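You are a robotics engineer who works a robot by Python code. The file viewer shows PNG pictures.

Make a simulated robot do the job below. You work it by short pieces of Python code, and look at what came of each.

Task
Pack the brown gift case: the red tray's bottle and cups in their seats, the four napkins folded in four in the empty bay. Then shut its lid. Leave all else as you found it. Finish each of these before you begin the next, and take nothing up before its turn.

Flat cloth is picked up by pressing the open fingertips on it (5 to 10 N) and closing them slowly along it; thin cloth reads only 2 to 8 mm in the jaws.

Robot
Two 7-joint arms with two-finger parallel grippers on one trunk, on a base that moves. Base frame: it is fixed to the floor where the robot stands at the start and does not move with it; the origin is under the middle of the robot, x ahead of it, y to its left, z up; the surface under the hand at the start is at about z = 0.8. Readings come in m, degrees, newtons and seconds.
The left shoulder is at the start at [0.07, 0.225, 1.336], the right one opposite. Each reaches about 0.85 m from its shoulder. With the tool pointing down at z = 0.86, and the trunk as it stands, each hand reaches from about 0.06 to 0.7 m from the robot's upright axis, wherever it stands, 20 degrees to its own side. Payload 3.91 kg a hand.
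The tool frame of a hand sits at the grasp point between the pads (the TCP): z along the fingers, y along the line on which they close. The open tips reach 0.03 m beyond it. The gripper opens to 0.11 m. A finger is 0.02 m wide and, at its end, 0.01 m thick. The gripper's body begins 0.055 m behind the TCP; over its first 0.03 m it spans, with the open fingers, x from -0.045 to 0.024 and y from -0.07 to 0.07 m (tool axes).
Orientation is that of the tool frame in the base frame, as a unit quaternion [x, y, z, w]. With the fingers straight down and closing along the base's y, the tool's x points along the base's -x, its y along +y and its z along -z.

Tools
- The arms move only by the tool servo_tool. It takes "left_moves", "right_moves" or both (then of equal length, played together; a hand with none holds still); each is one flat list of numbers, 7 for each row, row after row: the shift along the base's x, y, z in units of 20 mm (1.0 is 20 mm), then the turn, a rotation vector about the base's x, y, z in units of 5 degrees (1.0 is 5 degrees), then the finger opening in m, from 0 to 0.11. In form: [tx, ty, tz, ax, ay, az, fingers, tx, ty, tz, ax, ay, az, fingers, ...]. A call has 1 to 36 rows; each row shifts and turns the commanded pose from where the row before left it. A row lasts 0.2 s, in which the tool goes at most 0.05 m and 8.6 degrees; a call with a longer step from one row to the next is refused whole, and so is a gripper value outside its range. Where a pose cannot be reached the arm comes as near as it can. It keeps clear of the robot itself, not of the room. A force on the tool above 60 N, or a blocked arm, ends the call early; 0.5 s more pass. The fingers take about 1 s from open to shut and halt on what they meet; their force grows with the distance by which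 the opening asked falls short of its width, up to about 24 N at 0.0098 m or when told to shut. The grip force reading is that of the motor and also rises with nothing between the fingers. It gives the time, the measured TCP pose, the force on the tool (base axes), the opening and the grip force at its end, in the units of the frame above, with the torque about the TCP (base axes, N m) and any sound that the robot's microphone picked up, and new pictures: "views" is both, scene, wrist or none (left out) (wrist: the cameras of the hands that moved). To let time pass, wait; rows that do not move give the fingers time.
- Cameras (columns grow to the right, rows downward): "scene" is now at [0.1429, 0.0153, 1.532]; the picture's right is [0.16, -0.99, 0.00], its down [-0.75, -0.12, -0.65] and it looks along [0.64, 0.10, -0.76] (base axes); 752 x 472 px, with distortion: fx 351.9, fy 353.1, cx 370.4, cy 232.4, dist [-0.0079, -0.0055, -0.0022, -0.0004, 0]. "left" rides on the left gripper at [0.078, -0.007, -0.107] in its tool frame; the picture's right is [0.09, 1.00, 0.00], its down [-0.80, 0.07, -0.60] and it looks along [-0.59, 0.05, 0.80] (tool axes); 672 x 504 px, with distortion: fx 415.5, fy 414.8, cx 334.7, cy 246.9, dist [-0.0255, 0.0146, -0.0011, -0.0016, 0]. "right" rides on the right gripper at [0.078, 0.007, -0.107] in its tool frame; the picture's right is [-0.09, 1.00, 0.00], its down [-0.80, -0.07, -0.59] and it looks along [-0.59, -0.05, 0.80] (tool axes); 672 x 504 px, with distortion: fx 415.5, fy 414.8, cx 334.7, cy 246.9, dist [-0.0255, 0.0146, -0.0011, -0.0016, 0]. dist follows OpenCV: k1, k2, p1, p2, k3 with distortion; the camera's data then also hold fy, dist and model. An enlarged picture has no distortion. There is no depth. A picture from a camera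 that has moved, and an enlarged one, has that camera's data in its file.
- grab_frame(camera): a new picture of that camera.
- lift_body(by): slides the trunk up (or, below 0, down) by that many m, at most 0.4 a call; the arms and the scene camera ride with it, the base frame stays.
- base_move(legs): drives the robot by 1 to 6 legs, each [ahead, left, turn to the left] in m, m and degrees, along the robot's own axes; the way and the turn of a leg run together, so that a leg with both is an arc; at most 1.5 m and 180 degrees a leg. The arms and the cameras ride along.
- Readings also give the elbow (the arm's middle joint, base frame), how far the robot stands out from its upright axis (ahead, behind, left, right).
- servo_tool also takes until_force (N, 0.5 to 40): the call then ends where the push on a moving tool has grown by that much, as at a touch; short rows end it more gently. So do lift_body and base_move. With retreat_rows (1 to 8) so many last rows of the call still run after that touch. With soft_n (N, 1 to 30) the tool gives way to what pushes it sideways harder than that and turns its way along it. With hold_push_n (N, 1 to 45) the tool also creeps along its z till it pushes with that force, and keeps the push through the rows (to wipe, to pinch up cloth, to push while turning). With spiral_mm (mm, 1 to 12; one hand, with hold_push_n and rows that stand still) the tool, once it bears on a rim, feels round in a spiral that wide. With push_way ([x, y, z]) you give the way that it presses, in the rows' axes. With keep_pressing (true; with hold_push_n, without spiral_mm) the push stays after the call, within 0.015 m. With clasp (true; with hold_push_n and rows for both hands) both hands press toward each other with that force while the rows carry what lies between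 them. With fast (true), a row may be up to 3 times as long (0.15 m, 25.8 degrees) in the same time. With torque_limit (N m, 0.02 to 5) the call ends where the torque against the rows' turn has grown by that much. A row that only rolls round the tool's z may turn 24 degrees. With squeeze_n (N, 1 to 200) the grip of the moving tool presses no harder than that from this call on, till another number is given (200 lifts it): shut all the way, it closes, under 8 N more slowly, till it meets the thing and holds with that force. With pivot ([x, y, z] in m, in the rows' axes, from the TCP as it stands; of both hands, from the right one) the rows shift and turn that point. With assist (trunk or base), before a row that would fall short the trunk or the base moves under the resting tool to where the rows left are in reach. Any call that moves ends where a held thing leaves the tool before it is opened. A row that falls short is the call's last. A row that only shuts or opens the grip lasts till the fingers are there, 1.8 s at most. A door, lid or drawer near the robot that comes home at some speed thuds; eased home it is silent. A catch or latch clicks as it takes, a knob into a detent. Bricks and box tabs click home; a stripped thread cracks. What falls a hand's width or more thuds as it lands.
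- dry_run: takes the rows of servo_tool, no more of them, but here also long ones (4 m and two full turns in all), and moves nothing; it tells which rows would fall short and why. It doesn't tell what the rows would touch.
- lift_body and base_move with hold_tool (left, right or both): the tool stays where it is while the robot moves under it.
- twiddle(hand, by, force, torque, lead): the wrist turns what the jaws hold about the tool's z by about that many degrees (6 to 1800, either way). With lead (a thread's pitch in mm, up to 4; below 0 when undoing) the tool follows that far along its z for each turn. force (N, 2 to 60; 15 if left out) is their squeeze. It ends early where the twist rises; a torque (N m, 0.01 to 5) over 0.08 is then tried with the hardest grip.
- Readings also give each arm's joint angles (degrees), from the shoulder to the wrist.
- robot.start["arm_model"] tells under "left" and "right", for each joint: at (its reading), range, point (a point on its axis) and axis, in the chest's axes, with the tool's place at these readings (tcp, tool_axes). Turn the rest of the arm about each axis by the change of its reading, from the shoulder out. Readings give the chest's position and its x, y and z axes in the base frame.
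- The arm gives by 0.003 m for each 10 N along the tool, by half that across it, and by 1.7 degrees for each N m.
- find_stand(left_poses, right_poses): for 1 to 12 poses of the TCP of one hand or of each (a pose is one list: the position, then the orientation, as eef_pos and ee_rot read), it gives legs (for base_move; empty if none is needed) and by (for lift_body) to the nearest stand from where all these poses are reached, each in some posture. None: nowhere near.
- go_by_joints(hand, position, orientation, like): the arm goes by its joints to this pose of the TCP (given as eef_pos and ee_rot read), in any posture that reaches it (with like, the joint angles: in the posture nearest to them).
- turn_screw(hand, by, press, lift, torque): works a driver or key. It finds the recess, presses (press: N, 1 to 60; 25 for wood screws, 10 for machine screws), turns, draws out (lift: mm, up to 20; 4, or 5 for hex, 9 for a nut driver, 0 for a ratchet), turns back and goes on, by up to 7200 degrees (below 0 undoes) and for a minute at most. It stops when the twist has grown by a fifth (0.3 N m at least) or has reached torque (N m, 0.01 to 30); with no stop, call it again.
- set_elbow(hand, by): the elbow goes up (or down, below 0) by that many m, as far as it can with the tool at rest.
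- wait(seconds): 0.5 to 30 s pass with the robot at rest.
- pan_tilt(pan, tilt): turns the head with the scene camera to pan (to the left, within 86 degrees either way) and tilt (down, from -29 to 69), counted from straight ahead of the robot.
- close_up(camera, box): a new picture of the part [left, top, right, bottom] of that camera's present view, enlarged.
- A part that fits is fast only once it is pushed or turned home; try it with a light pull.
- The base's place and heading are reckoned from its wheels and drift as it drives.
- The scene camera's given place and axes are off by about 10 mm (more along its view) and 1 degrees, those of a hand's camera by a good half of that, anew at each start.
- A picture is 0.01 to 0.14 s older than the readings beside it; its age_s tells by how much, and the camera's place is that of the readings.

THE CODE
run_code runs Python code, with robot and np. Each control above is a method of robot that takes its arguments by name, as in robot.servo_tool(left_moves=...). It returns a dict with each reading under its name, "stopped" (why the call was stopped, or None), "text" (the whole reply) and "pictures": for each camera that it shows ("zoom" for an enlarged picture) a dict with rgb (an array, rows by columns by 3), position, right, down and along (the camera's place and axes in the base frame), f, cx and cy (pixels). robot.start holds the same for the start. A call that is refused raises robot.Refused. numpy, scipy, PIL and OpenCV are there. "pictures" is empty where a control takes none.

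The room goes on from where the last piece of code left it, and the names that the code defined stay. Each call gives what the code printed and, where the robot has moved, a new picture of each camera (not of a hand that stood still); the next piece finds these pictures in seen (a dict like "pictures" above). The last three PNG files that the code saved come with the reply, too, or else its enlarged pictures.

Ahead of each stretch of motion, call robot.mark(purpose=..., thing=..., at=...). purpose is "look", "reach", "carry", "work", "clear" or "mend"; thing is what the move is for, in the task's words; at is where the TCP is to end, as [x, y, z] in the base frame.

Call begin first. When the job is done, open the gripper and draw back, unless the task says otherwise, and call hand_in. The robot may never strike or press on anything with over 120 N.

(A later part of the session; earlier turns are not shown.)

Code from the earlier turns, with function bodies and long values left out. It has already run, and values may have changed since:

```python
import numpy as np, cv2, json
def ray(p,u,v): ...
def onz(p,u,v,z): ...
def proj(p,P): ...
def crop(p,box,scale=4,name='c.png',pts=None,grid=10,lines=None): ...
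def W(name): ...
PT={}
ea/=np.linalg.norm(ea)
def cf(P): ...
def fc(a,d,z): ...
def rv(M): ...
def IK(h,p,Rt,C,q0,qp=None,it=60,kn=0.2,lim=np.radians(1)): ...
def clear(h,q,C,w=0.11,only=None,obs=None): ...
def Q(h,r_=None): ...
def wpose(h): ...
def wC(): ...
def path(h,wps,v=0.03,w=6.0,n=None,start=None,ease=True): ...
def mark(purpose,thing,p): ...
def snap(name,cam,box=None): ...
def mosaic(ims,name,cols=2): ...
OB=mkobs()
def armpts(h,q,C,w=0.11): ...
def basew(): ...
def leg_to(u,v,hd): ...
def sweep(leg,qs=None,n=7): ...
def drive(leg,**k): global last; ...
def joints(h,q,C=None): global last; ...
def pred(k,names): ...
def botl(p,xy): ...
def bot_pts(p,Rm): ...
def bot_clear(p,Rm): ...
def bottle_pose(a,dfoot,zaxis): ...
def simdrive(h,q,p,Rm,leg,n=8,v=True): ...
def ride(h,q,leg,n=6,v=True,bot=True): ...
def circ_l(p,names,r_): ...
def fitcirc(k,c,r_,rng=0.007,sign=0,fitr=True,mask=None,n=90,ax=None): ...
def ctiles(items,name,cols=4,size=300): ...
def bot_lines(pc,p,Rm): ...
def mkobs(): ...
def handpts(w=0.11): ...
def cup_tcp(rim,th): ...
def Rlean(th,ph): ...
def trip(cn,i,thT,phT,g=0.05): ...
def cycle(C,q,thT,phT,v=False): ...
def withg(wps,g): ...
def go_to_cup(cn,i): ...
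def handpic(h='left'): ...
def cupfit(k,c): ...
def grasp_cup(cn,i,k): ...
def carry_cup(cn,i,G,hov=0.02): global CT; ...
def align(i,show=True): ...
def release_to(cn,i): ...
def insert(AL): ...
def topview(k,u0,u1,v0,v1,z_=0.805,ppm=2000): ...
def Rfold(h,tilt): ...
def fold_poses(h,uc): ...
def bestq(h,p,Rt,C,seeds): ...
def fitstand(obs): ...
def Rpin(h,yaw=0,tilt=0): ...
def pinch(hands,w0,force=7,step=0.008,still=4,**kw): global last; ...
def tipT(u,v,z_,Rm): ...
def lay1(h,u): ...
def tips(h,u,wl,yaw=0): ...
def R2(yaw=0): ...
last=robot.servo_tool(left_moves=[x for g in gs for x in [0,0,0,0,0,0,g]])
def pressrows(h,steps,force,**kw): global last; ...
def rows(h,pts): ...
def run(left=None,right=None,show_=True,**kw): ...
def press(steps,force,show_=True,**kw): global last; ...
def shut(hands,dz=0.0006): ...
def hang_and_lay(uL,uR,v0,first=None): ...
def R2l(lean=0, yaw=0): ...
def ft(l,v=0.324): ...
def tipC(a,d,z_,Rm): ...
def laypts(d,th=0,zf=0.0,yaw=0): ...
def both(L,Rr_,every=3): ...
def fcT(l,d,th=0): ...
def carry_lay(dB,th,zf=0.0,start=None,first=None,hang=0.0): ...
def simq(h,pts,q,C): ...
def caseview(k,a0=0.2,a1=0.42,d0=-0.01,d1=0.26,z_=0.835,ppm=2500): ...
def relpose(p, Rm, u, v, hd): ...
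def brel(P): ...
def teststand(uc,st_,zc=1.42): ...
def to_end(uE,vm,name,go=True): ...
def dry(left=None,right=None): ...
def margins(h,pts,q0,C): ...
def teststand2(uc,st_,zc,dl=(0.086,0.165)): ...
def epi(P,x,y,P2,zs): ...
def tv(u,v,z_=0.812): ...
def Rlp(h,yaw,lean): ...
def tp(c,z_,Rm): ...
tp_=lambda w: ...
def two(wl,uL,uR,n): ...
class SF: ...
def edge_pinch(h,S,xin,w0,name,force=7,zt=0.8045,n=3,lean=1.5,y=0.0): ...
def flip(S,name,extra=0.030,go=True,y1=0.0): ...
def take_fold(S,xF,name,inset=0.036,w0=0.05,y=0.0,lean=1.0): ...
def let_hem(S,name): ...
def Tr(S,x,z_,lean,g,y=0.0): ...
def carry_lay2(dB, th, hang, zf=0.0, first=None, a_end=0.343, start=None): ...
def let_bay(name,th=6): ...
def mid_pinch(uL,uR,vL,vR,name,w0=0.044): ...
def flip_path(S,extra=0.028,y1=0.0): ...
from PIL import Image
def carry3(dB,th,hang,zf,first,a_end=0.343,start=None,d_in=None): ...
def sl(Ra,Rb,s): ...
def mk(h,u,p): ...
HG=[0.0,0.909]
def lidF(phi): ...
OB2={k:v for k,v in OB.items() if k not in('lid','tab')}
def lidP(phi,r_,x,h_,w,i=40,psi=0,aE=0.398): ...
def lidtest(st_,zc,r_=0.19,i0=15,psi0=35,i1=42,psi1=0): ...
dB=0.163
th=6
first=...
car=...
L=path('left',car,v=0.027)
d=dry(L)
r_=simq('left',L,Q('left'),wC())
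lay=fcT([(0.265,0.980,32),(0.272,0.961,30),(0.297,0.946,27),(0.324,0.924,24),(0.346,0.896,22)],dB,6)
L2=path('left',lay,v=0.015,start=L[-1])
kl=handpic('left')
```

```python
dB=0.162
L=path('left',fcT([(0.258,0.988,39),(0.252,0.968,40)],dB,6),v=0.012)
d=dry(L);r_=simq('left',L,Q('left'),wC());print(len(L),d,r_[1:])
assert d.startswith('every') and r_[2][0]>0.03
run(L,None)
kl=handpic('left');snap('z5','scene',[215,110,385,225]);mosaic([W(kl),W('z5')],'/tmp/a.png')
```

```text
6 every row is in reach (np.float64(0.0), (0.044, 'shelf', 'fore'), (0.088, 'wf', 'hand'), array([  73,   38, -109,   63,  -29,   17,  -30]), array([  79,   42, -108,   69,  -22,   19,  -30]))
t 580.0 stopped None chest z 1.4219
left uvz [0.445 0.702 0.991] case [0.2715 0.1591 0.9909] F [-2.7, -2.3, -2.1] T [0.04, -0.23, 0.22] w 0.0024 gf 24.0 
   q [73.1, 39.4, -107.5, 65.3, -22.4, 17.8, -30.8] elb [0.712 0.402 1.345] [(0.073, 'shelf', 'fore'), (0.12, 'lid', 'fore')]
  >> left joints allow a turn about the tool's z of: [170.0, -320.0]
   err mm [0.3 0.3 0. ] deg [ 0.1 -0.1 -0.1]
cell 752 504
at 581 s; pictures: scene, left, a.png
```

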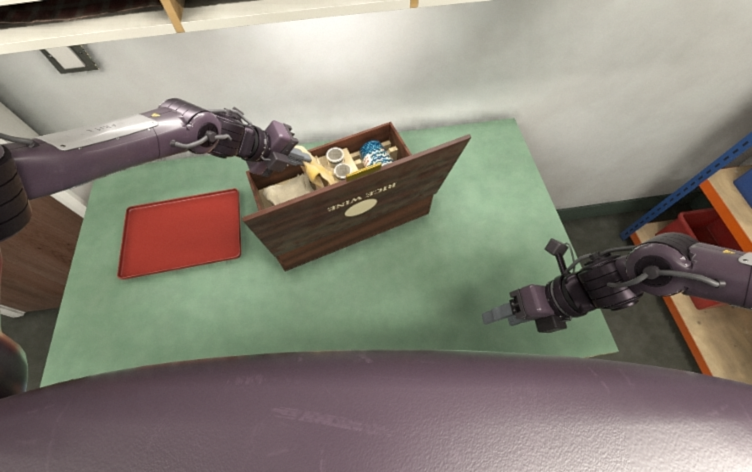

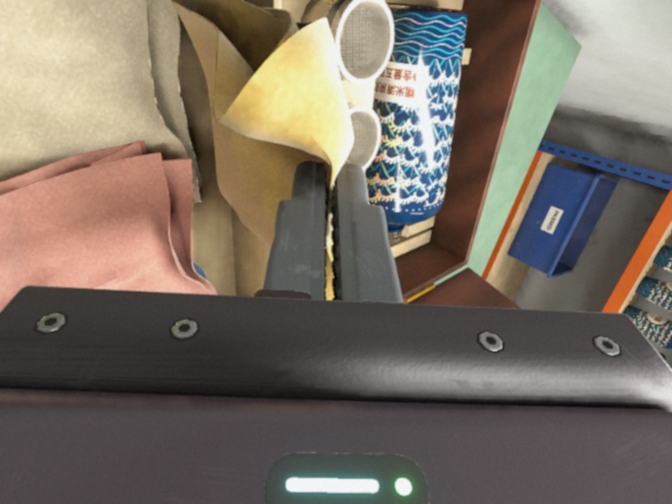

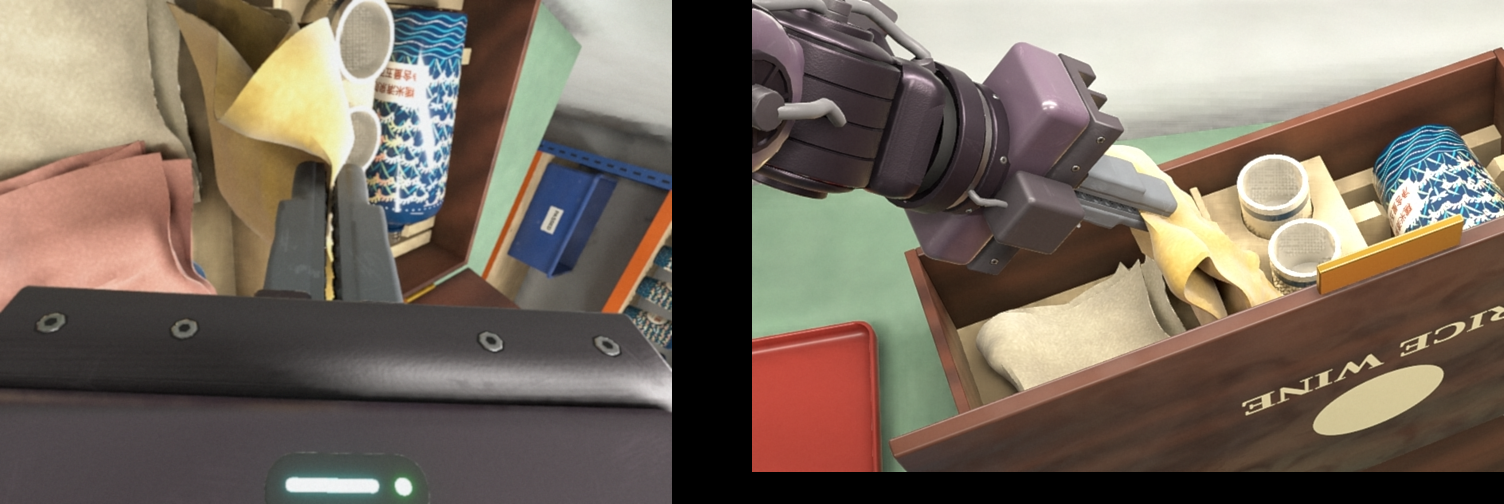

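```python
lay=fcT([(0.256,0.953,37),(0.276,0.942,32),(0.302,0.932,27),(0.327,0.916,24),(0.348,0.892,22)],dB,6)
L2=path('left',lay,v=0.014)
d=dry(L2);r_=simq('left',L2,Q('left'),wC());print(len(L2),d,r_[1:])
assert d.startswith('every') and r_[3][0]>0.01
run(L2,None)
kl=handpic('left');snap('z5','scene',[215,110,385,225]);mosaic([W(kl),W('z5')],'/tmp/a.png')
```

```text
11 every row is in reach (np.float64(0.0), (0.071, 'shelf', 'fore'), (0.017, 'wl', 'hand'), array([  73,   36, -116,   57,  -31,   15,  -34]), array([  75,   38, -108,   62,  -23,   19,  -31]))
t 583.2 stopped None chest z 1.4219
left uvz [0.529 0.679 0.92 ] case [0.3592 0.159  0.9201] F [-1.6, -0.8, -0.4] T [0.03, -0.16, 0.08] w 0.0024 gf 24.6 
   q [72.4, 37.4, -114.9, 59.1, -30.4, 13.5, -35.1] elb [0.703 0.404 1.339] [(0.091, 'shelf', 'fore'), (0.101, 'wl', 'flange')]
  >> left joints allow a turn about the tool's z of: [160.0, -360.0]
   err mm [0.2 0.  0.4] deg [-0.2 -0.2  0. ]
cell 752 504
at 583 s; pictures: scene, left, a.png
```

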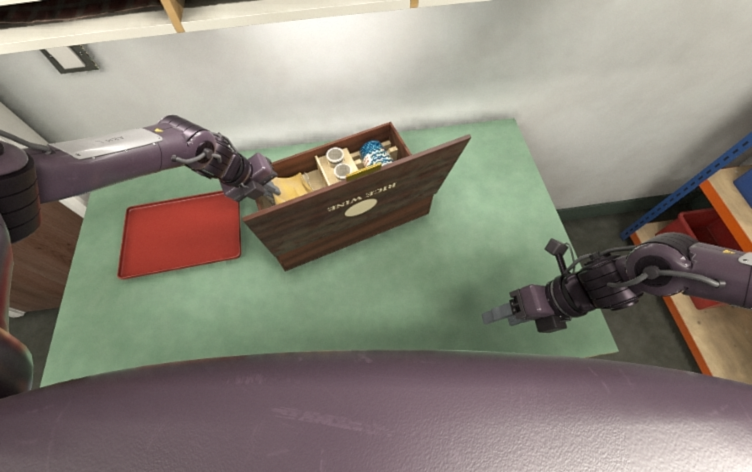

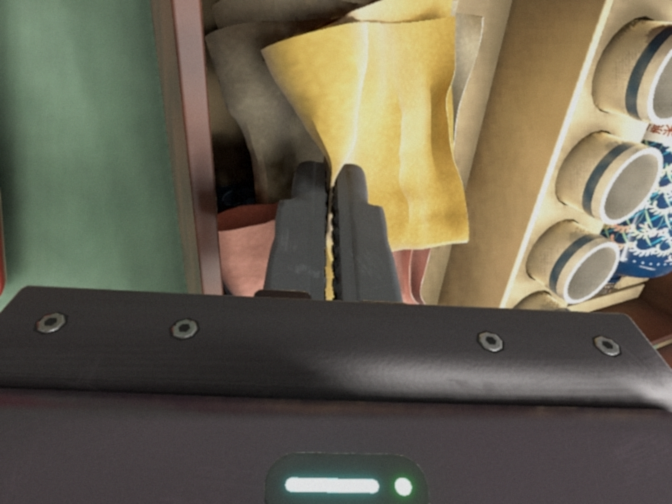

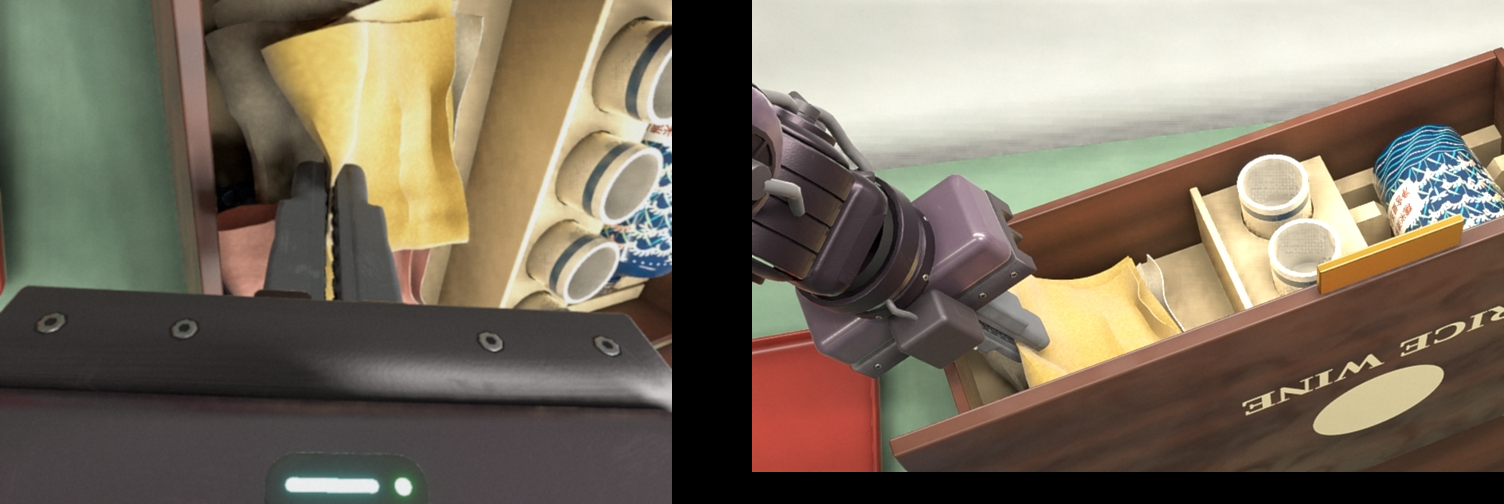

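```python
let_bay('yellow napkin')
kl=handpic('left');snap('z5','scene',[235,140,355,220]);mosaic([caseview(kl,0.19,0.42,-0.01,0.26,z_=0.878),W('z5')],'/tmp/a.png')
```

```text
(np.float64(0.0), (0.05, 'shelf', 'fore'), (0.011, 'wl', 'hand'), array([  72,   36, -115,   57,  -36,   12,  -35]), array([  81,   50, -114,   75,  -31,   14,  -35])) every row is in reach
t 585.6 stopped None chest z 1.422
left uvz [0.554 0.662 1.   ] case [0.3874 0.1496 1.    ] F [-1.9, -0.7, -1.2] T [0.04, -0.37, 0.09] w 0.029 gf 0.1 
   q [82.7, 50.8, -115.0, 76.5, -35.5, 12.4, -34.2] elb [0.761 0.378 1.388] [(0.05, 'shelf', 'fore'), (0.138, 'lid', 'flange')]
  >> left joints allow a turn about the tool's z of: [150.0, -230.0]
   err mm [-0.2 -0.1  0.2] deg [0.3 0.2 0.3]
cell 752 675
at 586 s; pictures: scene, left, a.png
```

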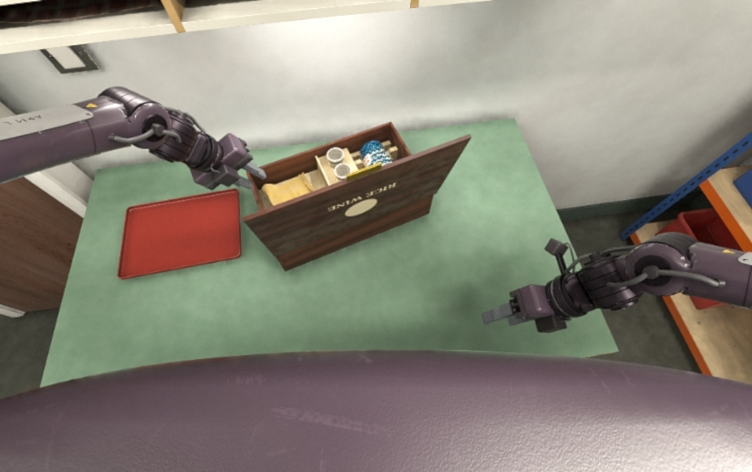

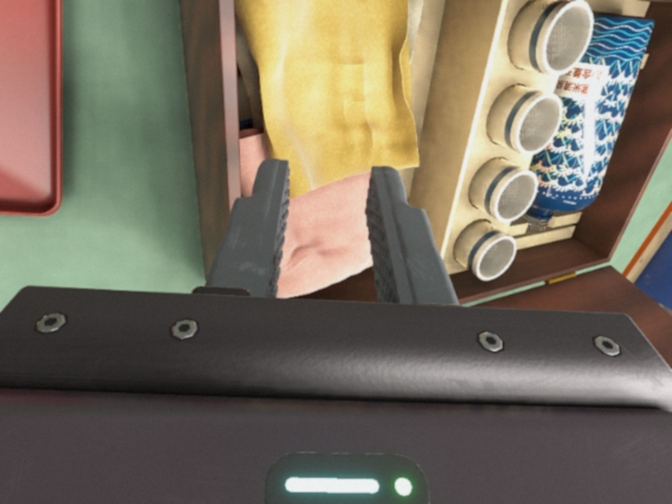

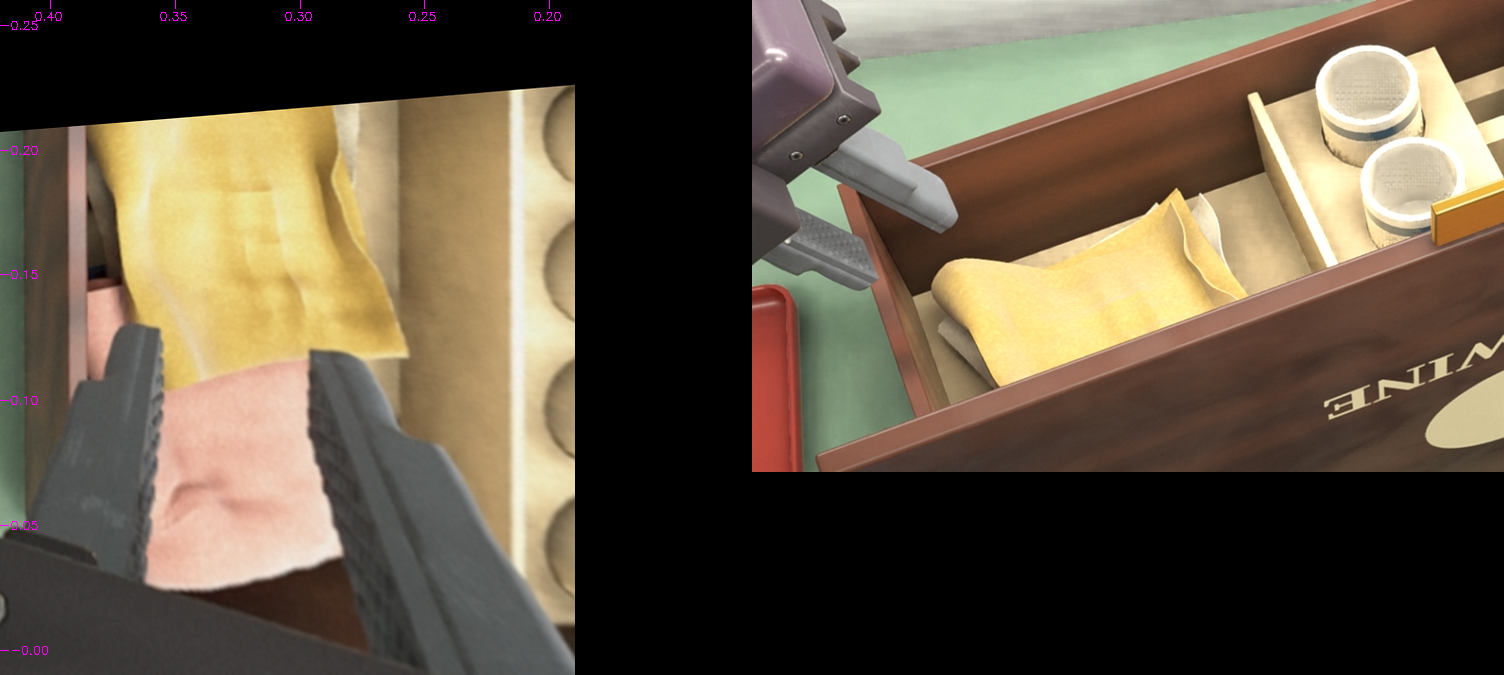

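```python
snap('z1','left',[200,0,480,210]);Image.fromarray(W('z1')['rgb']).save('/tmp/a.png')
snap('z6','scene',[255,160,330,207]);Image.fromarray(W('z6')['rgb']).save('/tmp/b.png')
snap('z7','scene',[235,200,335,280]);Image.fromarray(W('z7')['rgb']).save('/tmp/c.png')
for z_ in (0.87,0.88,0.89,0.90): print(z_,cf(onz(W('z5'),185,285,z_)).round(3),cf(onz(W('z5'),210,260,z_)).round(3),cf(onz(W(kl),236,3,z_)).round(3),cf(onz(W(kl),419,166,z_)).round(3))
```

```text
0.87 [0.377 0.207 0.87 ] [0.364 0.216 0.87 ] [0.383 0.208 0.87 ] [0.249 0.114 0.87 ]
0.88 [0.376 0.199 0.88 ] [0.363 0.208 0.88 ] [0.385 0.209 0.88 ] [0.258 0.118 0.88 ]
0.89 [0.375 0.191 0.89 ] [0.362 0.2   0.89 ] [0.388 0.209 0.89 ] [0.266 0.122 0.89 ]
0.9 [0.375 0.183 0.9  ] [0.362 0.191 0.9  ] [0.39  0.209 0.9  ] [0.274 0.126 0.9  ]
at 586 s; pictures: a.png, b.png, c.png
```

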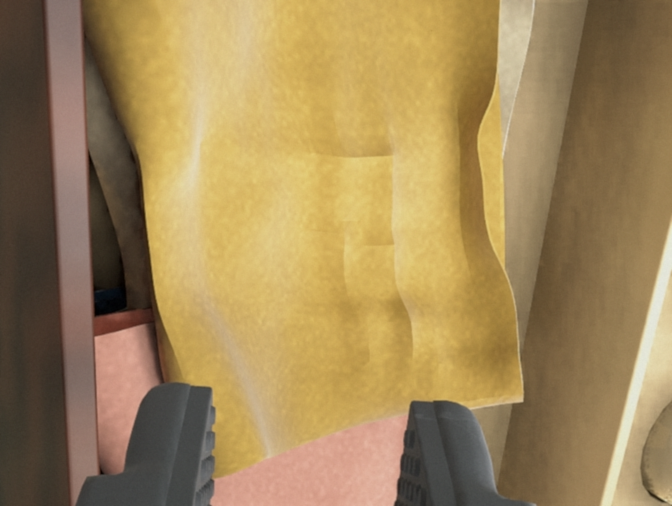

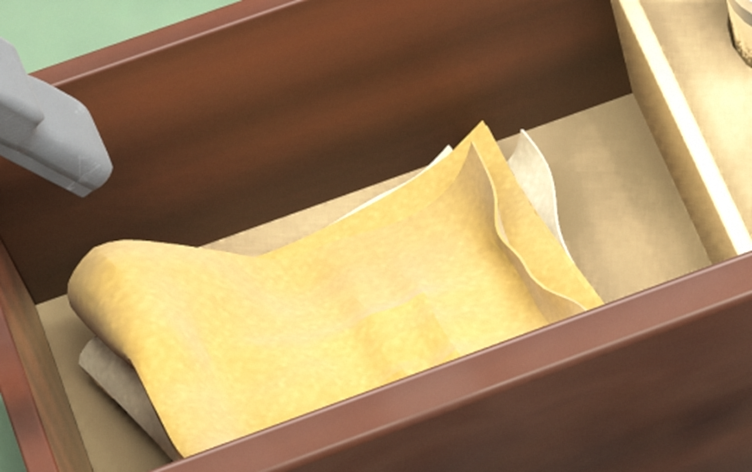

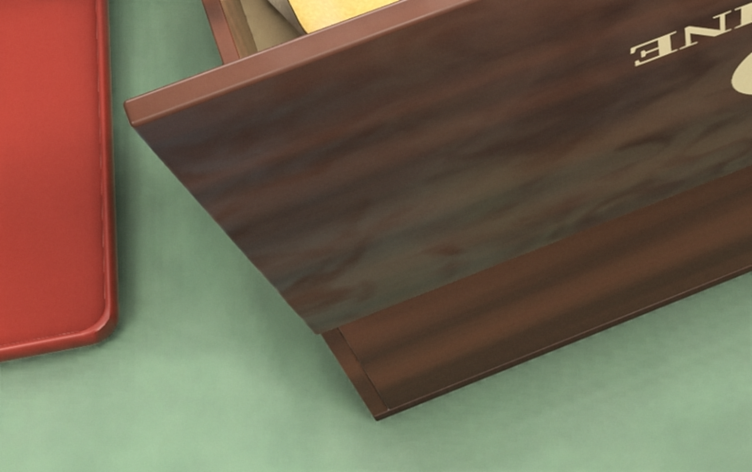

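```python
def ona(p,u,v,a):
    o,d_=ray(p,u,v);t=(a-cf(o)[0])/(d_@ea);return o+t*d_
p=W('z7')
for nm,u_,v_ in [('A outer top',132,125),('B inner top',124,103),('C outer bottom',317,335),('case nl bottom',377,420)]:
    print(nm,[cf(ona(p,u_,v_,a)).round(4).tolist() for a in (0.396,0.398,0.400)])
for n in ['lid_lt','lid_rt','lid_lb','lid_rb','case_nl','case_nr','case_flt','case_frt']: print(n,cf(PT[n]))
print(OB['lid'],OB['wl'])
# hinge in left camera
snap('z8','left',[470,220,672,330]);Image.fromarray(W('z8')['rgb']).save('/tmp/a.png')
```

```text
A outer top [[0.396, -0.0679, 1.1582], [0.398, -0.0598, 1.1465], [0.4, -0.0516, 1.1348]]
B inner top [[0.396, -0.062, 1.1599], [0.398, -0.0537, 1.1483], [0.4, -0.0454, 1.1366]]
C outer bottom [[0.396, -0.0178, 0.9238], [0.398, -0.0084, 0.906], [0.4, 0.0011, 0.8882]]
case nl bottom [[0.396, -0.0087, 0.8189], [0.398, 0.001, 0.7984], [0.4, 0.0107, 0.7779]]
lid_lt [ 0.3982 -0.0559  1.1461]
lid_rt [-0.0008 -0.0585  1.149 ]
lid_lb [ 0.3981 -0.0047  0.9046]
lid_rb [ 0.0028 -0.0013  0.8971]
case_nl [0.398  0.0026 0.8028]
case_nr [0.0002 0.0022 0.8021]
case_flt [0.3977 0.2444 0.9098]
case_frt [0.0004 0.2456 0.9099]
(array([0.6238, 0.0927, 1.0271]), array([[ 0.1179,  0.993 ,  0.    ],
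       [ 0.9695, -0.1151,  0.2164],
       [-0.2149,  0.0255,  0.9763]]), array([0.2   , 0.0045, 0.123 ])) (array([0.7976, 0.269 , 0.857 ]), array([[ 0.1179,  0.993 ,  0.    ],
       [ 0.993 , -0.1179,  0.    ],
       [ 0.    ,  0.    ,  1.    ]]), array([0.003, 0.122, 0.053]))
at 586 s; pictures: a.png
```

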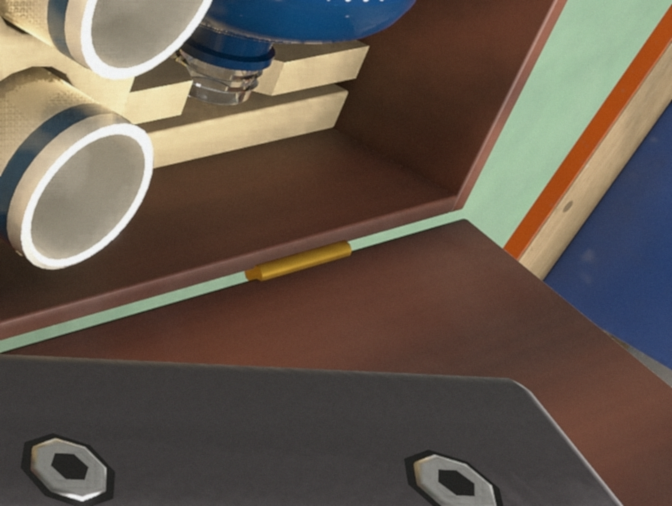

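```python
TL=0.0063;RL_=0.18;I0,PS0,I1=8,28,42
def cage(phi,x=0.016,push=False,r_=RL_):
    f=np.clip(phi/102.3,0,1);i=I1+(I0-I1)*f;psi=PS0*f;t=np.radians(i);s_=np.radians(psi)
    h_=-(x/np.cos(s_)+0.01*np.tan(s_))*np.tan(t);w=max(0.017,(TL-h_+0.005)/np.cos(t))
    return lidP(phi,r_,x,h_,w,i,psi)
def straddle(x,w):
    p,Rm,_=lidP(102.3,RL_,0.016,TL/2-0.002-w/2,w,I0,PS0);return (p-(0.016-x)/np.cos(np.radians(PS0))*Rm[:,2],Rm,w)
pl,Rl=wpose('left');pg,Rg,_=straddle(-0.03,0.04)
print(cf(pg),np.degrees(np.linalg.norm(rv(Rg@Rl.T))))
A=path('left',[(fc(0.465,0.10,1.045),sl(Rl,Rg,0.25),0.034),(fc(0.495,0.0,1.10),sl(Rl,Rg,0.7),0.04),straddle(-0.03,0.04)],v=0.03,w=6.5)
print(len(A),dry(A));q=Q('left')
B=path('left',[straddle(0.016,0.04)],start=A[-1],v=0.012)
for i,p in enumerate(A+B):
    r_=simq('left',[p],q,wC());q=r_[0];print(i,cf(p[0]+0.03*p[1][:,2]).round(3),r_[1],r_[2],r_[3],np.degrees(q).round())
SW=[cage(ph) for ph in np.linspace(102.3,7,20)]
for p in SW[::2]:
    q,e=IK('left',p[0],p[1],wC(),q,it=30);print(cf(p[0]).round(3),round(p[2],4),round(e,3),clear('left',q,wC(),p[2],'arm',OB2)[0],clear('left',q,wC(),p[2],'hand',OB2)[0],np.degrees(q).round())
```

```text
[ 0.4513 -0.0583  1.1182] 100.61442754542077
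18 every row is in reach
0 [0.384 0.148 0.978] 0.0 (0.053, 'shelf', 'fore') (0.058, 'wl', 'hand') [  83.   53. -116.   78.  -34.   12.  -37.]
1 [0.403 0.14  0.988] 0.0 (0.059, 'shelf', 'wrist') (0.072, 'wl', 'hand') [  85.   58. -117.   84.  -32.   10.  -42.]
2 [0.424 0.129 1.   ] 0.0 (0.067, 'shelf', 'wrist') (0.091, 'wl', 'hand') [  87.   65. -118.   91.  -30.    8.  -49.]
3 [0.44  0.118 1.011] 0.0 (0.081, 'shelf', 'wrist') (0.109, 'lid', 'hand') [  88.   71. -119.   96.  -28.    7.  -57.]
4 [0.45  0.106 1.021] 0.0 (0.098, 'shelf', 'wrist') (0.102, 'lid', 'hand') [  89.   76. -120.  100.  -26.    6.  -64.]
5 [0.457 0.094 1.031] 0.0 (0.116, 'shelf', 'wrist') (0.098, 'lid', 'hand') [  90.   81. -121.  104.  -24.    5.  -71.]
6 [0.463 0.082 1.041] 0.0 (0.134, 'shelf', 'wrist') (0.096, 'lid', 'hand') [  90.   86. -122.  108.  -22.    5.  -79.]
7 [0.468 0.068 1.05 ] 0.0 (0.144, 'lid', 'flange') (0.091, 'lid', 'hand') [  90.   90. -122.  111.  -20.    6.  -87.]
8 [0.471 0.055 1.059] 0.0 (0.148, 'lid', 'flange') (0.084, 'lid', 'hand') [  90.   95. -122.  114.  -18.    7.  -94.]
9 [0.474 0.041 1.067] 0.0 (0.152, 'lid', 'flange') (0.078, 'lid', 'hand') [  89.   98. -123.  117.  -16.    9. -102.]
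10 [0.474 0.027 1.074] 0.0 (0.157, 'lid', 'flange') (0.071, 'lid', 'hand') [  88.  102. -123.  119.  -15.   11. -109.]
11 [0.473 0.013 1.081] 0.0 (0.16, 'lid', 'flange') (0.065, 'lid', 'hand') [  87.  104. -123.  121.  -13.   13. -116.]
12 [0.47  0.001 1.087] 0.0 (0.162, 'lid', 'flange') (0.059, 'lid', 'hand') [  86.  106. -124.  122.  -11.   15. -123.]
13 [ 0.463 -0.012  1.092] 0.0 (0.16, 'lid', 'flange') (0.052, 'lid', 'hand') [  85.  107. -125.  123.   -9.   17. -129.]
14 [ 0.454 -0.025  1.097] 0.0 (0.156, 'lid', 'flange') (0.044, 'lid', 'hand') [  84.  108. -126.  124.   -7.   19. -135.]
15 [ 0.442 -0.037  1.101] 0.0 (0.149, 'lid', 'flange') (0.036, 'lid', 'hand') [  84.  107. -127.  126.   -5.   20. -141.]
16 [ 0.431 -0.046  1.104] 0.0 (0.142, 'lid', 'flange') (0.031, 'lid', 'hand') [  83.  106. -127.  126.   -3.   21. -146.]
17 [ 0.425 -0.051  1.106] 0.0 (0.138, 'lid', 'flange') (0.029, 'lid', 'hand') [  83.  106. -128.  127.   -2.   21. -148.]
18 [ 0.422 -0.05   1.104] 0.0 (0.135, 'lid', 'flange') (0.026, 'lid', 'hand') [  83.  105. -128.  126.   -1.   21. -148.]
19 [ 0.415 -0.049  1.101] 0.0 (0.127, 'lid', 'flange') (0.021, 'lid', 'hand') [  83.  103. -129.  126.    0.   20. -147.]
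20 [ 0.407 -0.046  1.096] 0.0 (0.118, 'lid', 'flange') (0.016, 'lid', 'hand') [  84.  100. -131.  125.    2.   18. -146.]
21 [ 0.398 -0.044  1.092] 0.0 (0.109, 'lid', 'flange') (0.014, 'lid', 'hand') [  84.   98. -132.  125.    4.   17. -146.]
22 [ 0.39  -0.042  1.088] 0.0 (0.1, 'lid', 'flange') (0.015, 'lid', 'hand') [  84.   95. -133.  124.    6.   16. -145.]
23 [ 0.383 -0.04   1.085] 0.0 (0.093, 'lid', 'flange') (0.014, 'lid', 'hand') [  84.   93. -133.  124.    8.   15. -144.]
24 [ 0.38  -0.039  1.083] 0.0 (0.089, 'lid', 'flange') (0.013, 'lid', 'hand') [  84.   92. -134.  123.    8.   14. -144.]
[ 0.407 -0.05   1.096] 0.017 0.0 (0.238, 'shelf', 'flange') (0.171, 'wl', 'hand') [  83.   93. -134.  124.    8.   14. -144.]
[ 0.407 -0.017  1.1  ] 0.017 0.0 (0.211, 'shelf', 'wrist') (0.166, 'shelf', 'hand') [  86.   90. -132.  118.    7.   18. -131.]
[0.407 0.015 1.099] 0.0175 0.0 (0.189, 'shelf', 'wrist') (0.133, 'shelf', 'hand') [  86.   85. -131.  112.    9.   22. -117.]
[0.406 0.047 1.092] 0.0189 0.0 (0.174, 'shelf', 'wrist') (0.116, 'shelf', 'hand') [  85.   80. -130.  105.   11.   25. -104.]
[0.405 0.076 1.08 ] 0.0204 0.0 (0.165, 'shelf', 'wrist') (0.117, 'shelf', 'hand') [  83.   75. -129.   98.   13.   27.  -90.]
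[0.404 0.103 1.064] 0.0221 0.0 (0.158, 'shelf', 'fore') (0.126, 'wl', 'hand') [  80.   70. -127.   90.   14.   29.  -78.]
[0.402 0.127 1.044] 0.0239 0.0 (0.149, 'shelf', 'fore') (0.103, 'wl', 'hand') [  77.   65. -124.   83.   14.   30.  -66.]
[0.401 0.147 1.02 ] 0.0259 0.0 (0.141, 'shelf', 'fore') (0.076, 'wl', 'hand') [  73.   60. -122.   74.   12.   33.  -55.]
[0.399 0.162 0.993] 0.0282 0.0 (0.137, 'shelf', 'fore') (0.047, 'wl', 'hand') [  70.   54. -119.   65.    9.   36.  -46.]
[0.396 0.173 0.964] 0.0308 0.0 (0.134, 'shelf', 'fore') (0.017, 'wl', 'hand') [  67.   48. -117.   55.    4.   41.  -37.]
at 586 s; pictures: scene
```

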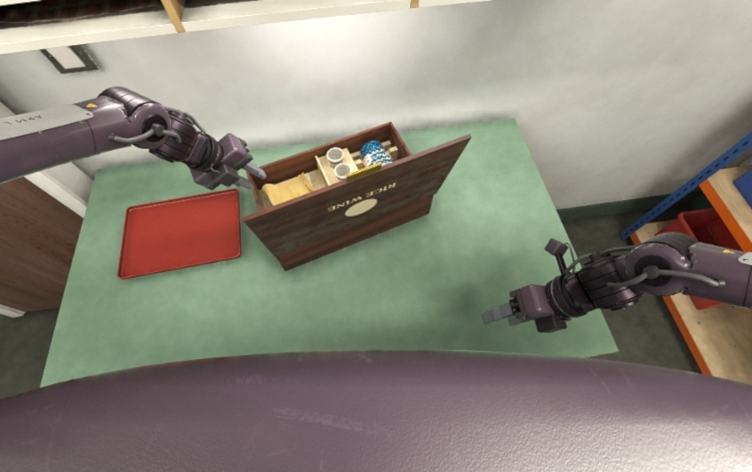

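```python
mark('reach','lid of the gift case',B[-1][0])
run(A,None)
kl=handpic('left');p=W(kl)
rh,nh=lidF(102.3);H0=fc(0.398,HG[0],HG[1])
ln=[proj(p,np.array([H0+r_*rh+t*nh for r_ in np.linspace(0.0,0.245,12)])) for t in (0,TL)]
crop(p,[0,0,672,504],2,'/tmp/a.png',lines=ln,grid=0)
```

```text
t 589.7 stopped None chest z 1.4237
left uvz [0.56  0.444 1.118] case [ 0.4521 -0.0585  1.1183] F [-3.0, -2.2, -3.2] T [-0.2, -0.31, 0.41] w 0.0388 gf 0.1 
   q [78.9, 105.6, -124.9, 127.2, -0.7, 21.2, -148.0] elb [0.869 0.123 1.425] [(0.141, 'lid', 'flange'), (0.241, 'shelf', 'flange')]
  >> left joints allow a turn about the tool's z of: [20.0, -330.0]
   err mm [-0.1  0.8  0.1] deg [ 0.3  0.  -0.1]
at 590 s; pictures: scene, left, a.png
```

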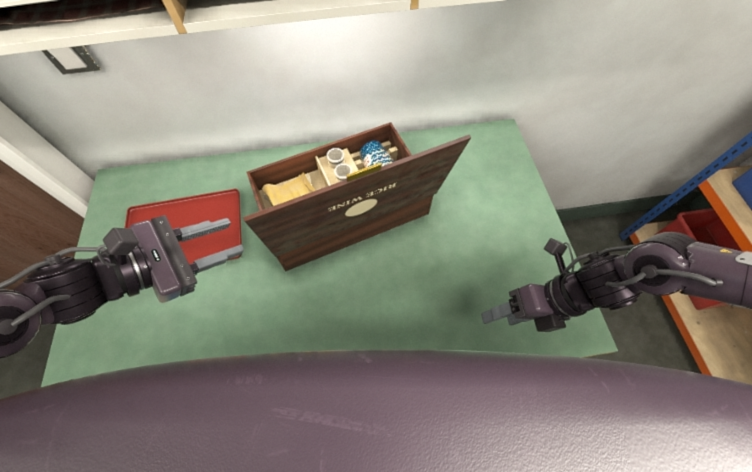

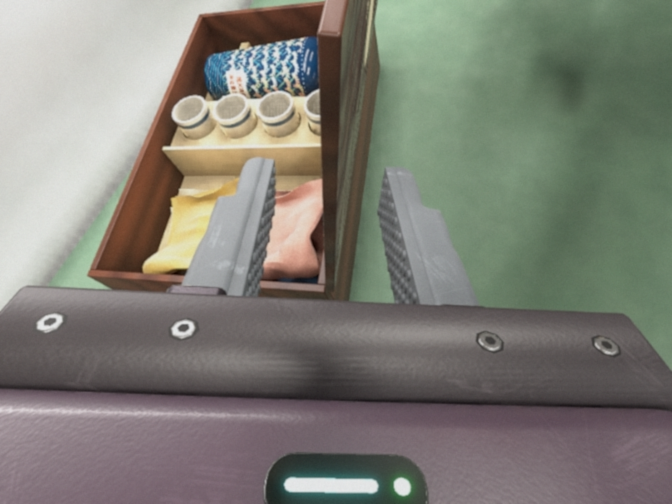

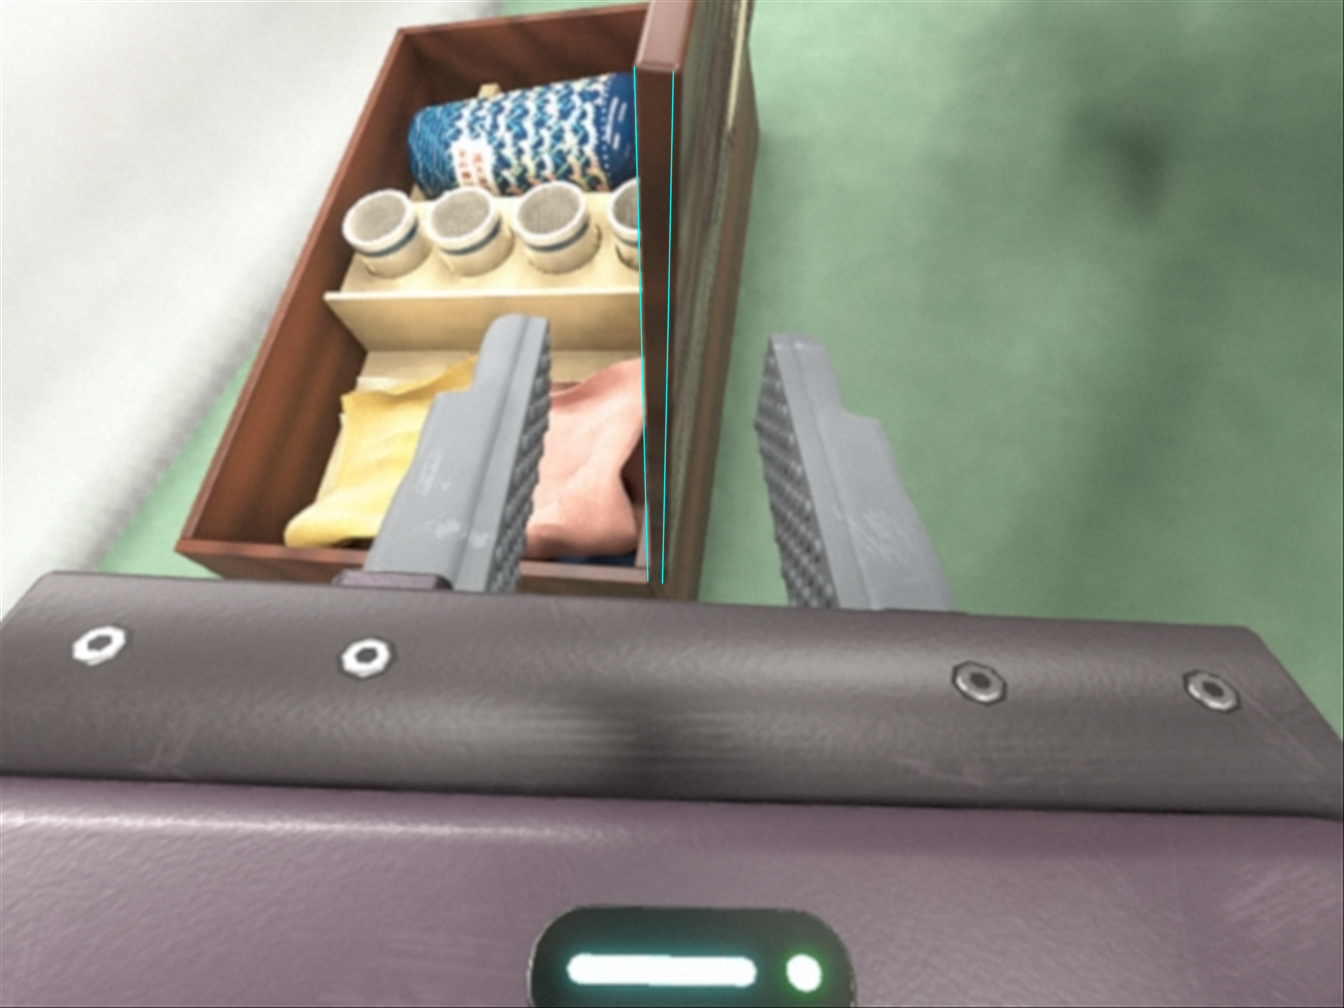

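```python
snap('z1','left',[80,150,340,300]);Image.fromarray(W('z1')['rgb']).save('/tmp/a.png')
c0=cage(102.3)
B=path('left',[straddle(0.0,0.03),straddle(0.016,0.017)],v=0.011)
B=B+[B[-1]]
print(dry(B),cf(B[-1][0]),cf(c0[0]))
run(B,None)
SW=path('left',[cage(ph) for ph in (100,92,84,76)],v=0.005,w=2.0)
print(len(SW),dry(SW))
mark('work','lid of the gift case',cage(6)[0])
run(SW,None,until_force=14)
```

```text
every row is in reach [ 0.4072 -0.0463  1.0968] [ 0.4072 -0.0503  1.096 ]
t 591.6 stopped None chest z 1.4237
left uvz [0.52  0.468 1.097] case [ 0.4075 -0.0462  1.0968] F [-2.9, -2.1, -4.4] T [-0.55, -0.25, 0.44] w 0.0168 gf 0.1 
   q [78.3, 92.6, -128.6, 123.6, 8.7, 14.2, -144.4] elb [0.868 0.189 1.411] [(0.093, 'lid', 'flange'), (0.236, 'shelf', 'flange')]
  >> left joints allow a turn about the tool's z of: [20.0, -310.0]
   err mm [ 0.1  0.3 -0. ] deg [-0.  -0.  -0.1]
19 every row is in reach
t 596.0 stopped None chest z 1.4237
left uvz [0.541 0.547 1.095] case [0.406  0.0354 1.0951] F [-3.9, -1.5, -3.2] T [-0.29, -0.38, 0.59] w 0.0171 gf 0.6 
   q [79.0, 83.1, -123.1, 108.3, 8.7, 23.4, -110.4] elb [0.856 0.238 1.403] [(0.102, 'lid', 'flange'), (0.18, 'shelf', 'wrist')]
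  >> left joints allow a turn about the tool's z of: [60.0, -280.0]
   err mm [ 0.4 -0.4 -0.2] deg [-0.1 -0.4 -0.1]
at 596 s; pictures: scene, left, a.png
```

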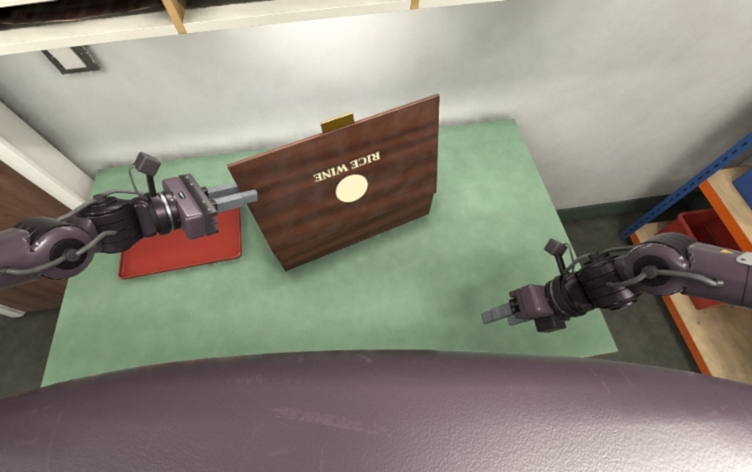

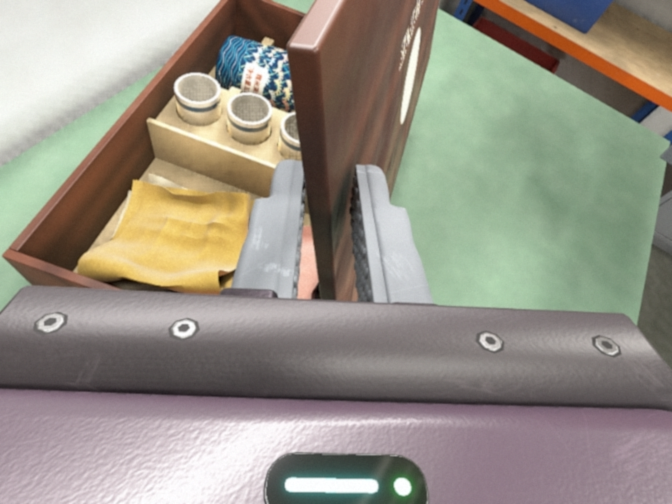

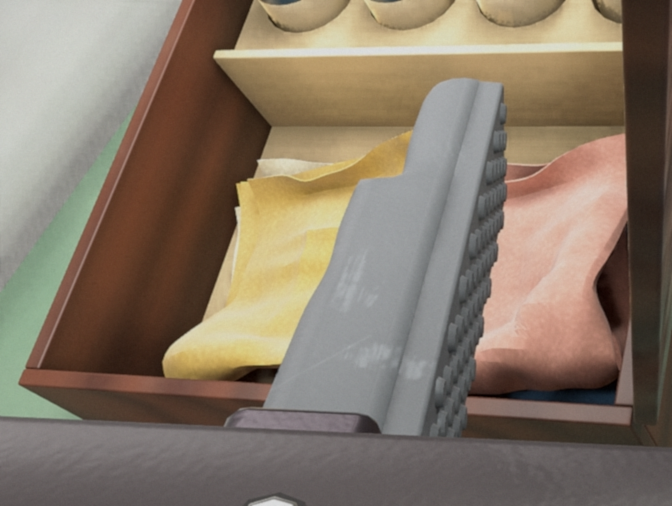

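```python
SW=path('left',[cage(ph,x=0.016 if ph>20 else 0.014) for ph in (68,58,48,38,28,18,10)],v=0.013,w=4.0)
d=dry(SW);r_=simq('left',SW,Q('left'),wC());print(len(SW),d,r_[1],r_[4:])
q=Q('left');wm=(9,)
for p in SW:
    q,e=IK('left',p[0],p[1],wC(),q,it=30);wm=min(wm,clear('left',q,wC(),p[2],None,OB2)[0])
print(wm)
assert d.startswith('every') and wm[0]>0.01
run(SW,None)
snap('z5','scene',[215,110,385,225]);Image.fromarray(W('z5')['rgb']).save('/tmp/a.png')
```

```text
19 every row is in reach 0.0 (array([  64,   47, -123,   52,   -2,   24, -108]), array([  79,   82, -111,  106,   11,   43,  -41]))
(0.012, 'wl', 'hand')
t 600.6 stopped None chest z 1.4216
left uvz [0.572 0.683 0.958] case [0.399  0.1746 0.9582] F [-2.9, -1.0, -4.5] T [0.17, -0.22, 0.36] w 0.0304 gf 2.0 
   q [63.1, 48.7, -107.8, 54.8, -6.4, 41.0, -44.2] elb [0.755 0.361 1.32 ] [(0.135, 'shelf', 'fore'), (0.135, 'wl', 'flange')]
  >> left joints allow a turn about the tool's z of: [160.0, -300.0]
   err mm [-0.1  0.8 -0.5] deg [0.2 0.3 0.3]
at 601 s; pictures: scene, left, a.png
```

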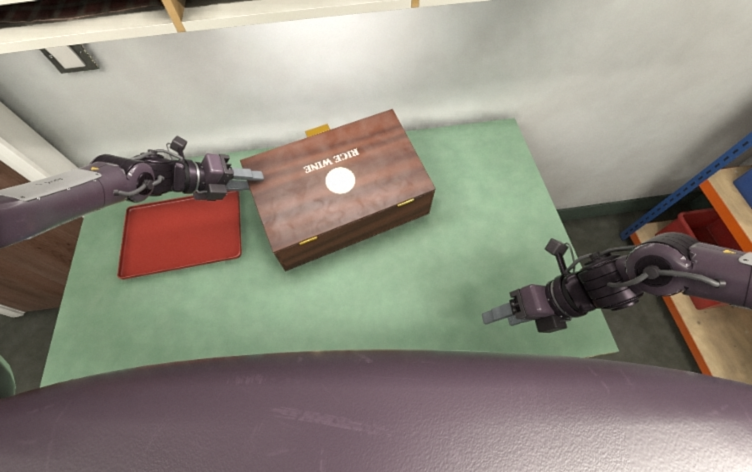

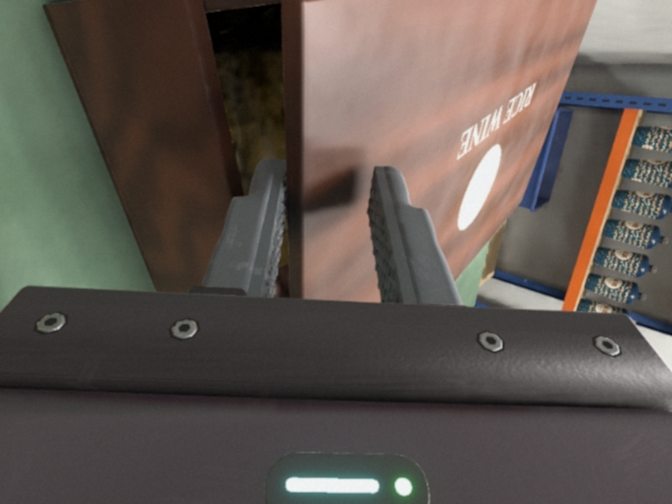

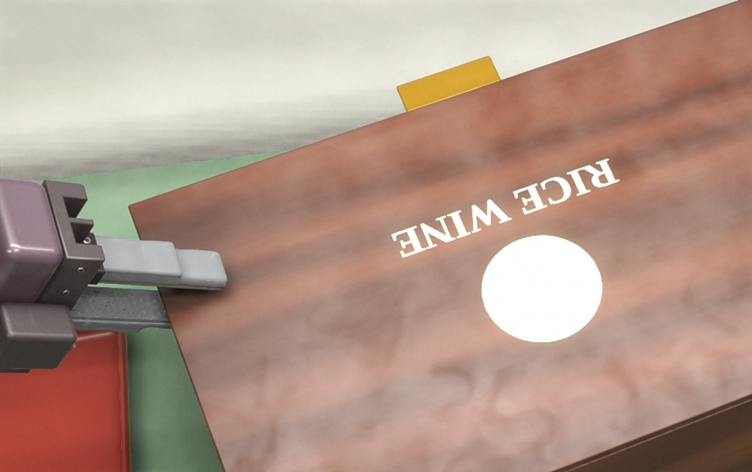

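```python
kl=handpic('left');snap('z1','left',[150,0,420,300]);p=W('z1')
rh,nh=lidF(10);H0=fc(0.398,HG[0],HG[1])
ln=[proj(p,np.array([H0+r_*rh+t*nh for r_ in np.linspace(0.12,0.245,12)])) for t in (0,TL)]
ln+=[proj(p,np.array([fc(a,d_,0.909) for d_ in np.linspace(0.12,0.245,12)])) for a in (0.398,0.391)]
im=p['rgb'].astype(float);im=(255*(im/255)**0.6).astype(np.uint8)
crop(im,[0,0,672,504],2,'/tmp/a.png',lines=ln,grid=0)
pl,Rl=wpose('left');up=Rl[:,1]*np.sign(Rl[2,1]);print(cf(pl+0.03*Rl[:,2]-up*last['left_width']/2))
```

```text
[0.3852 0.1791 0.9279]
at 601 s; pictures: a.png
```

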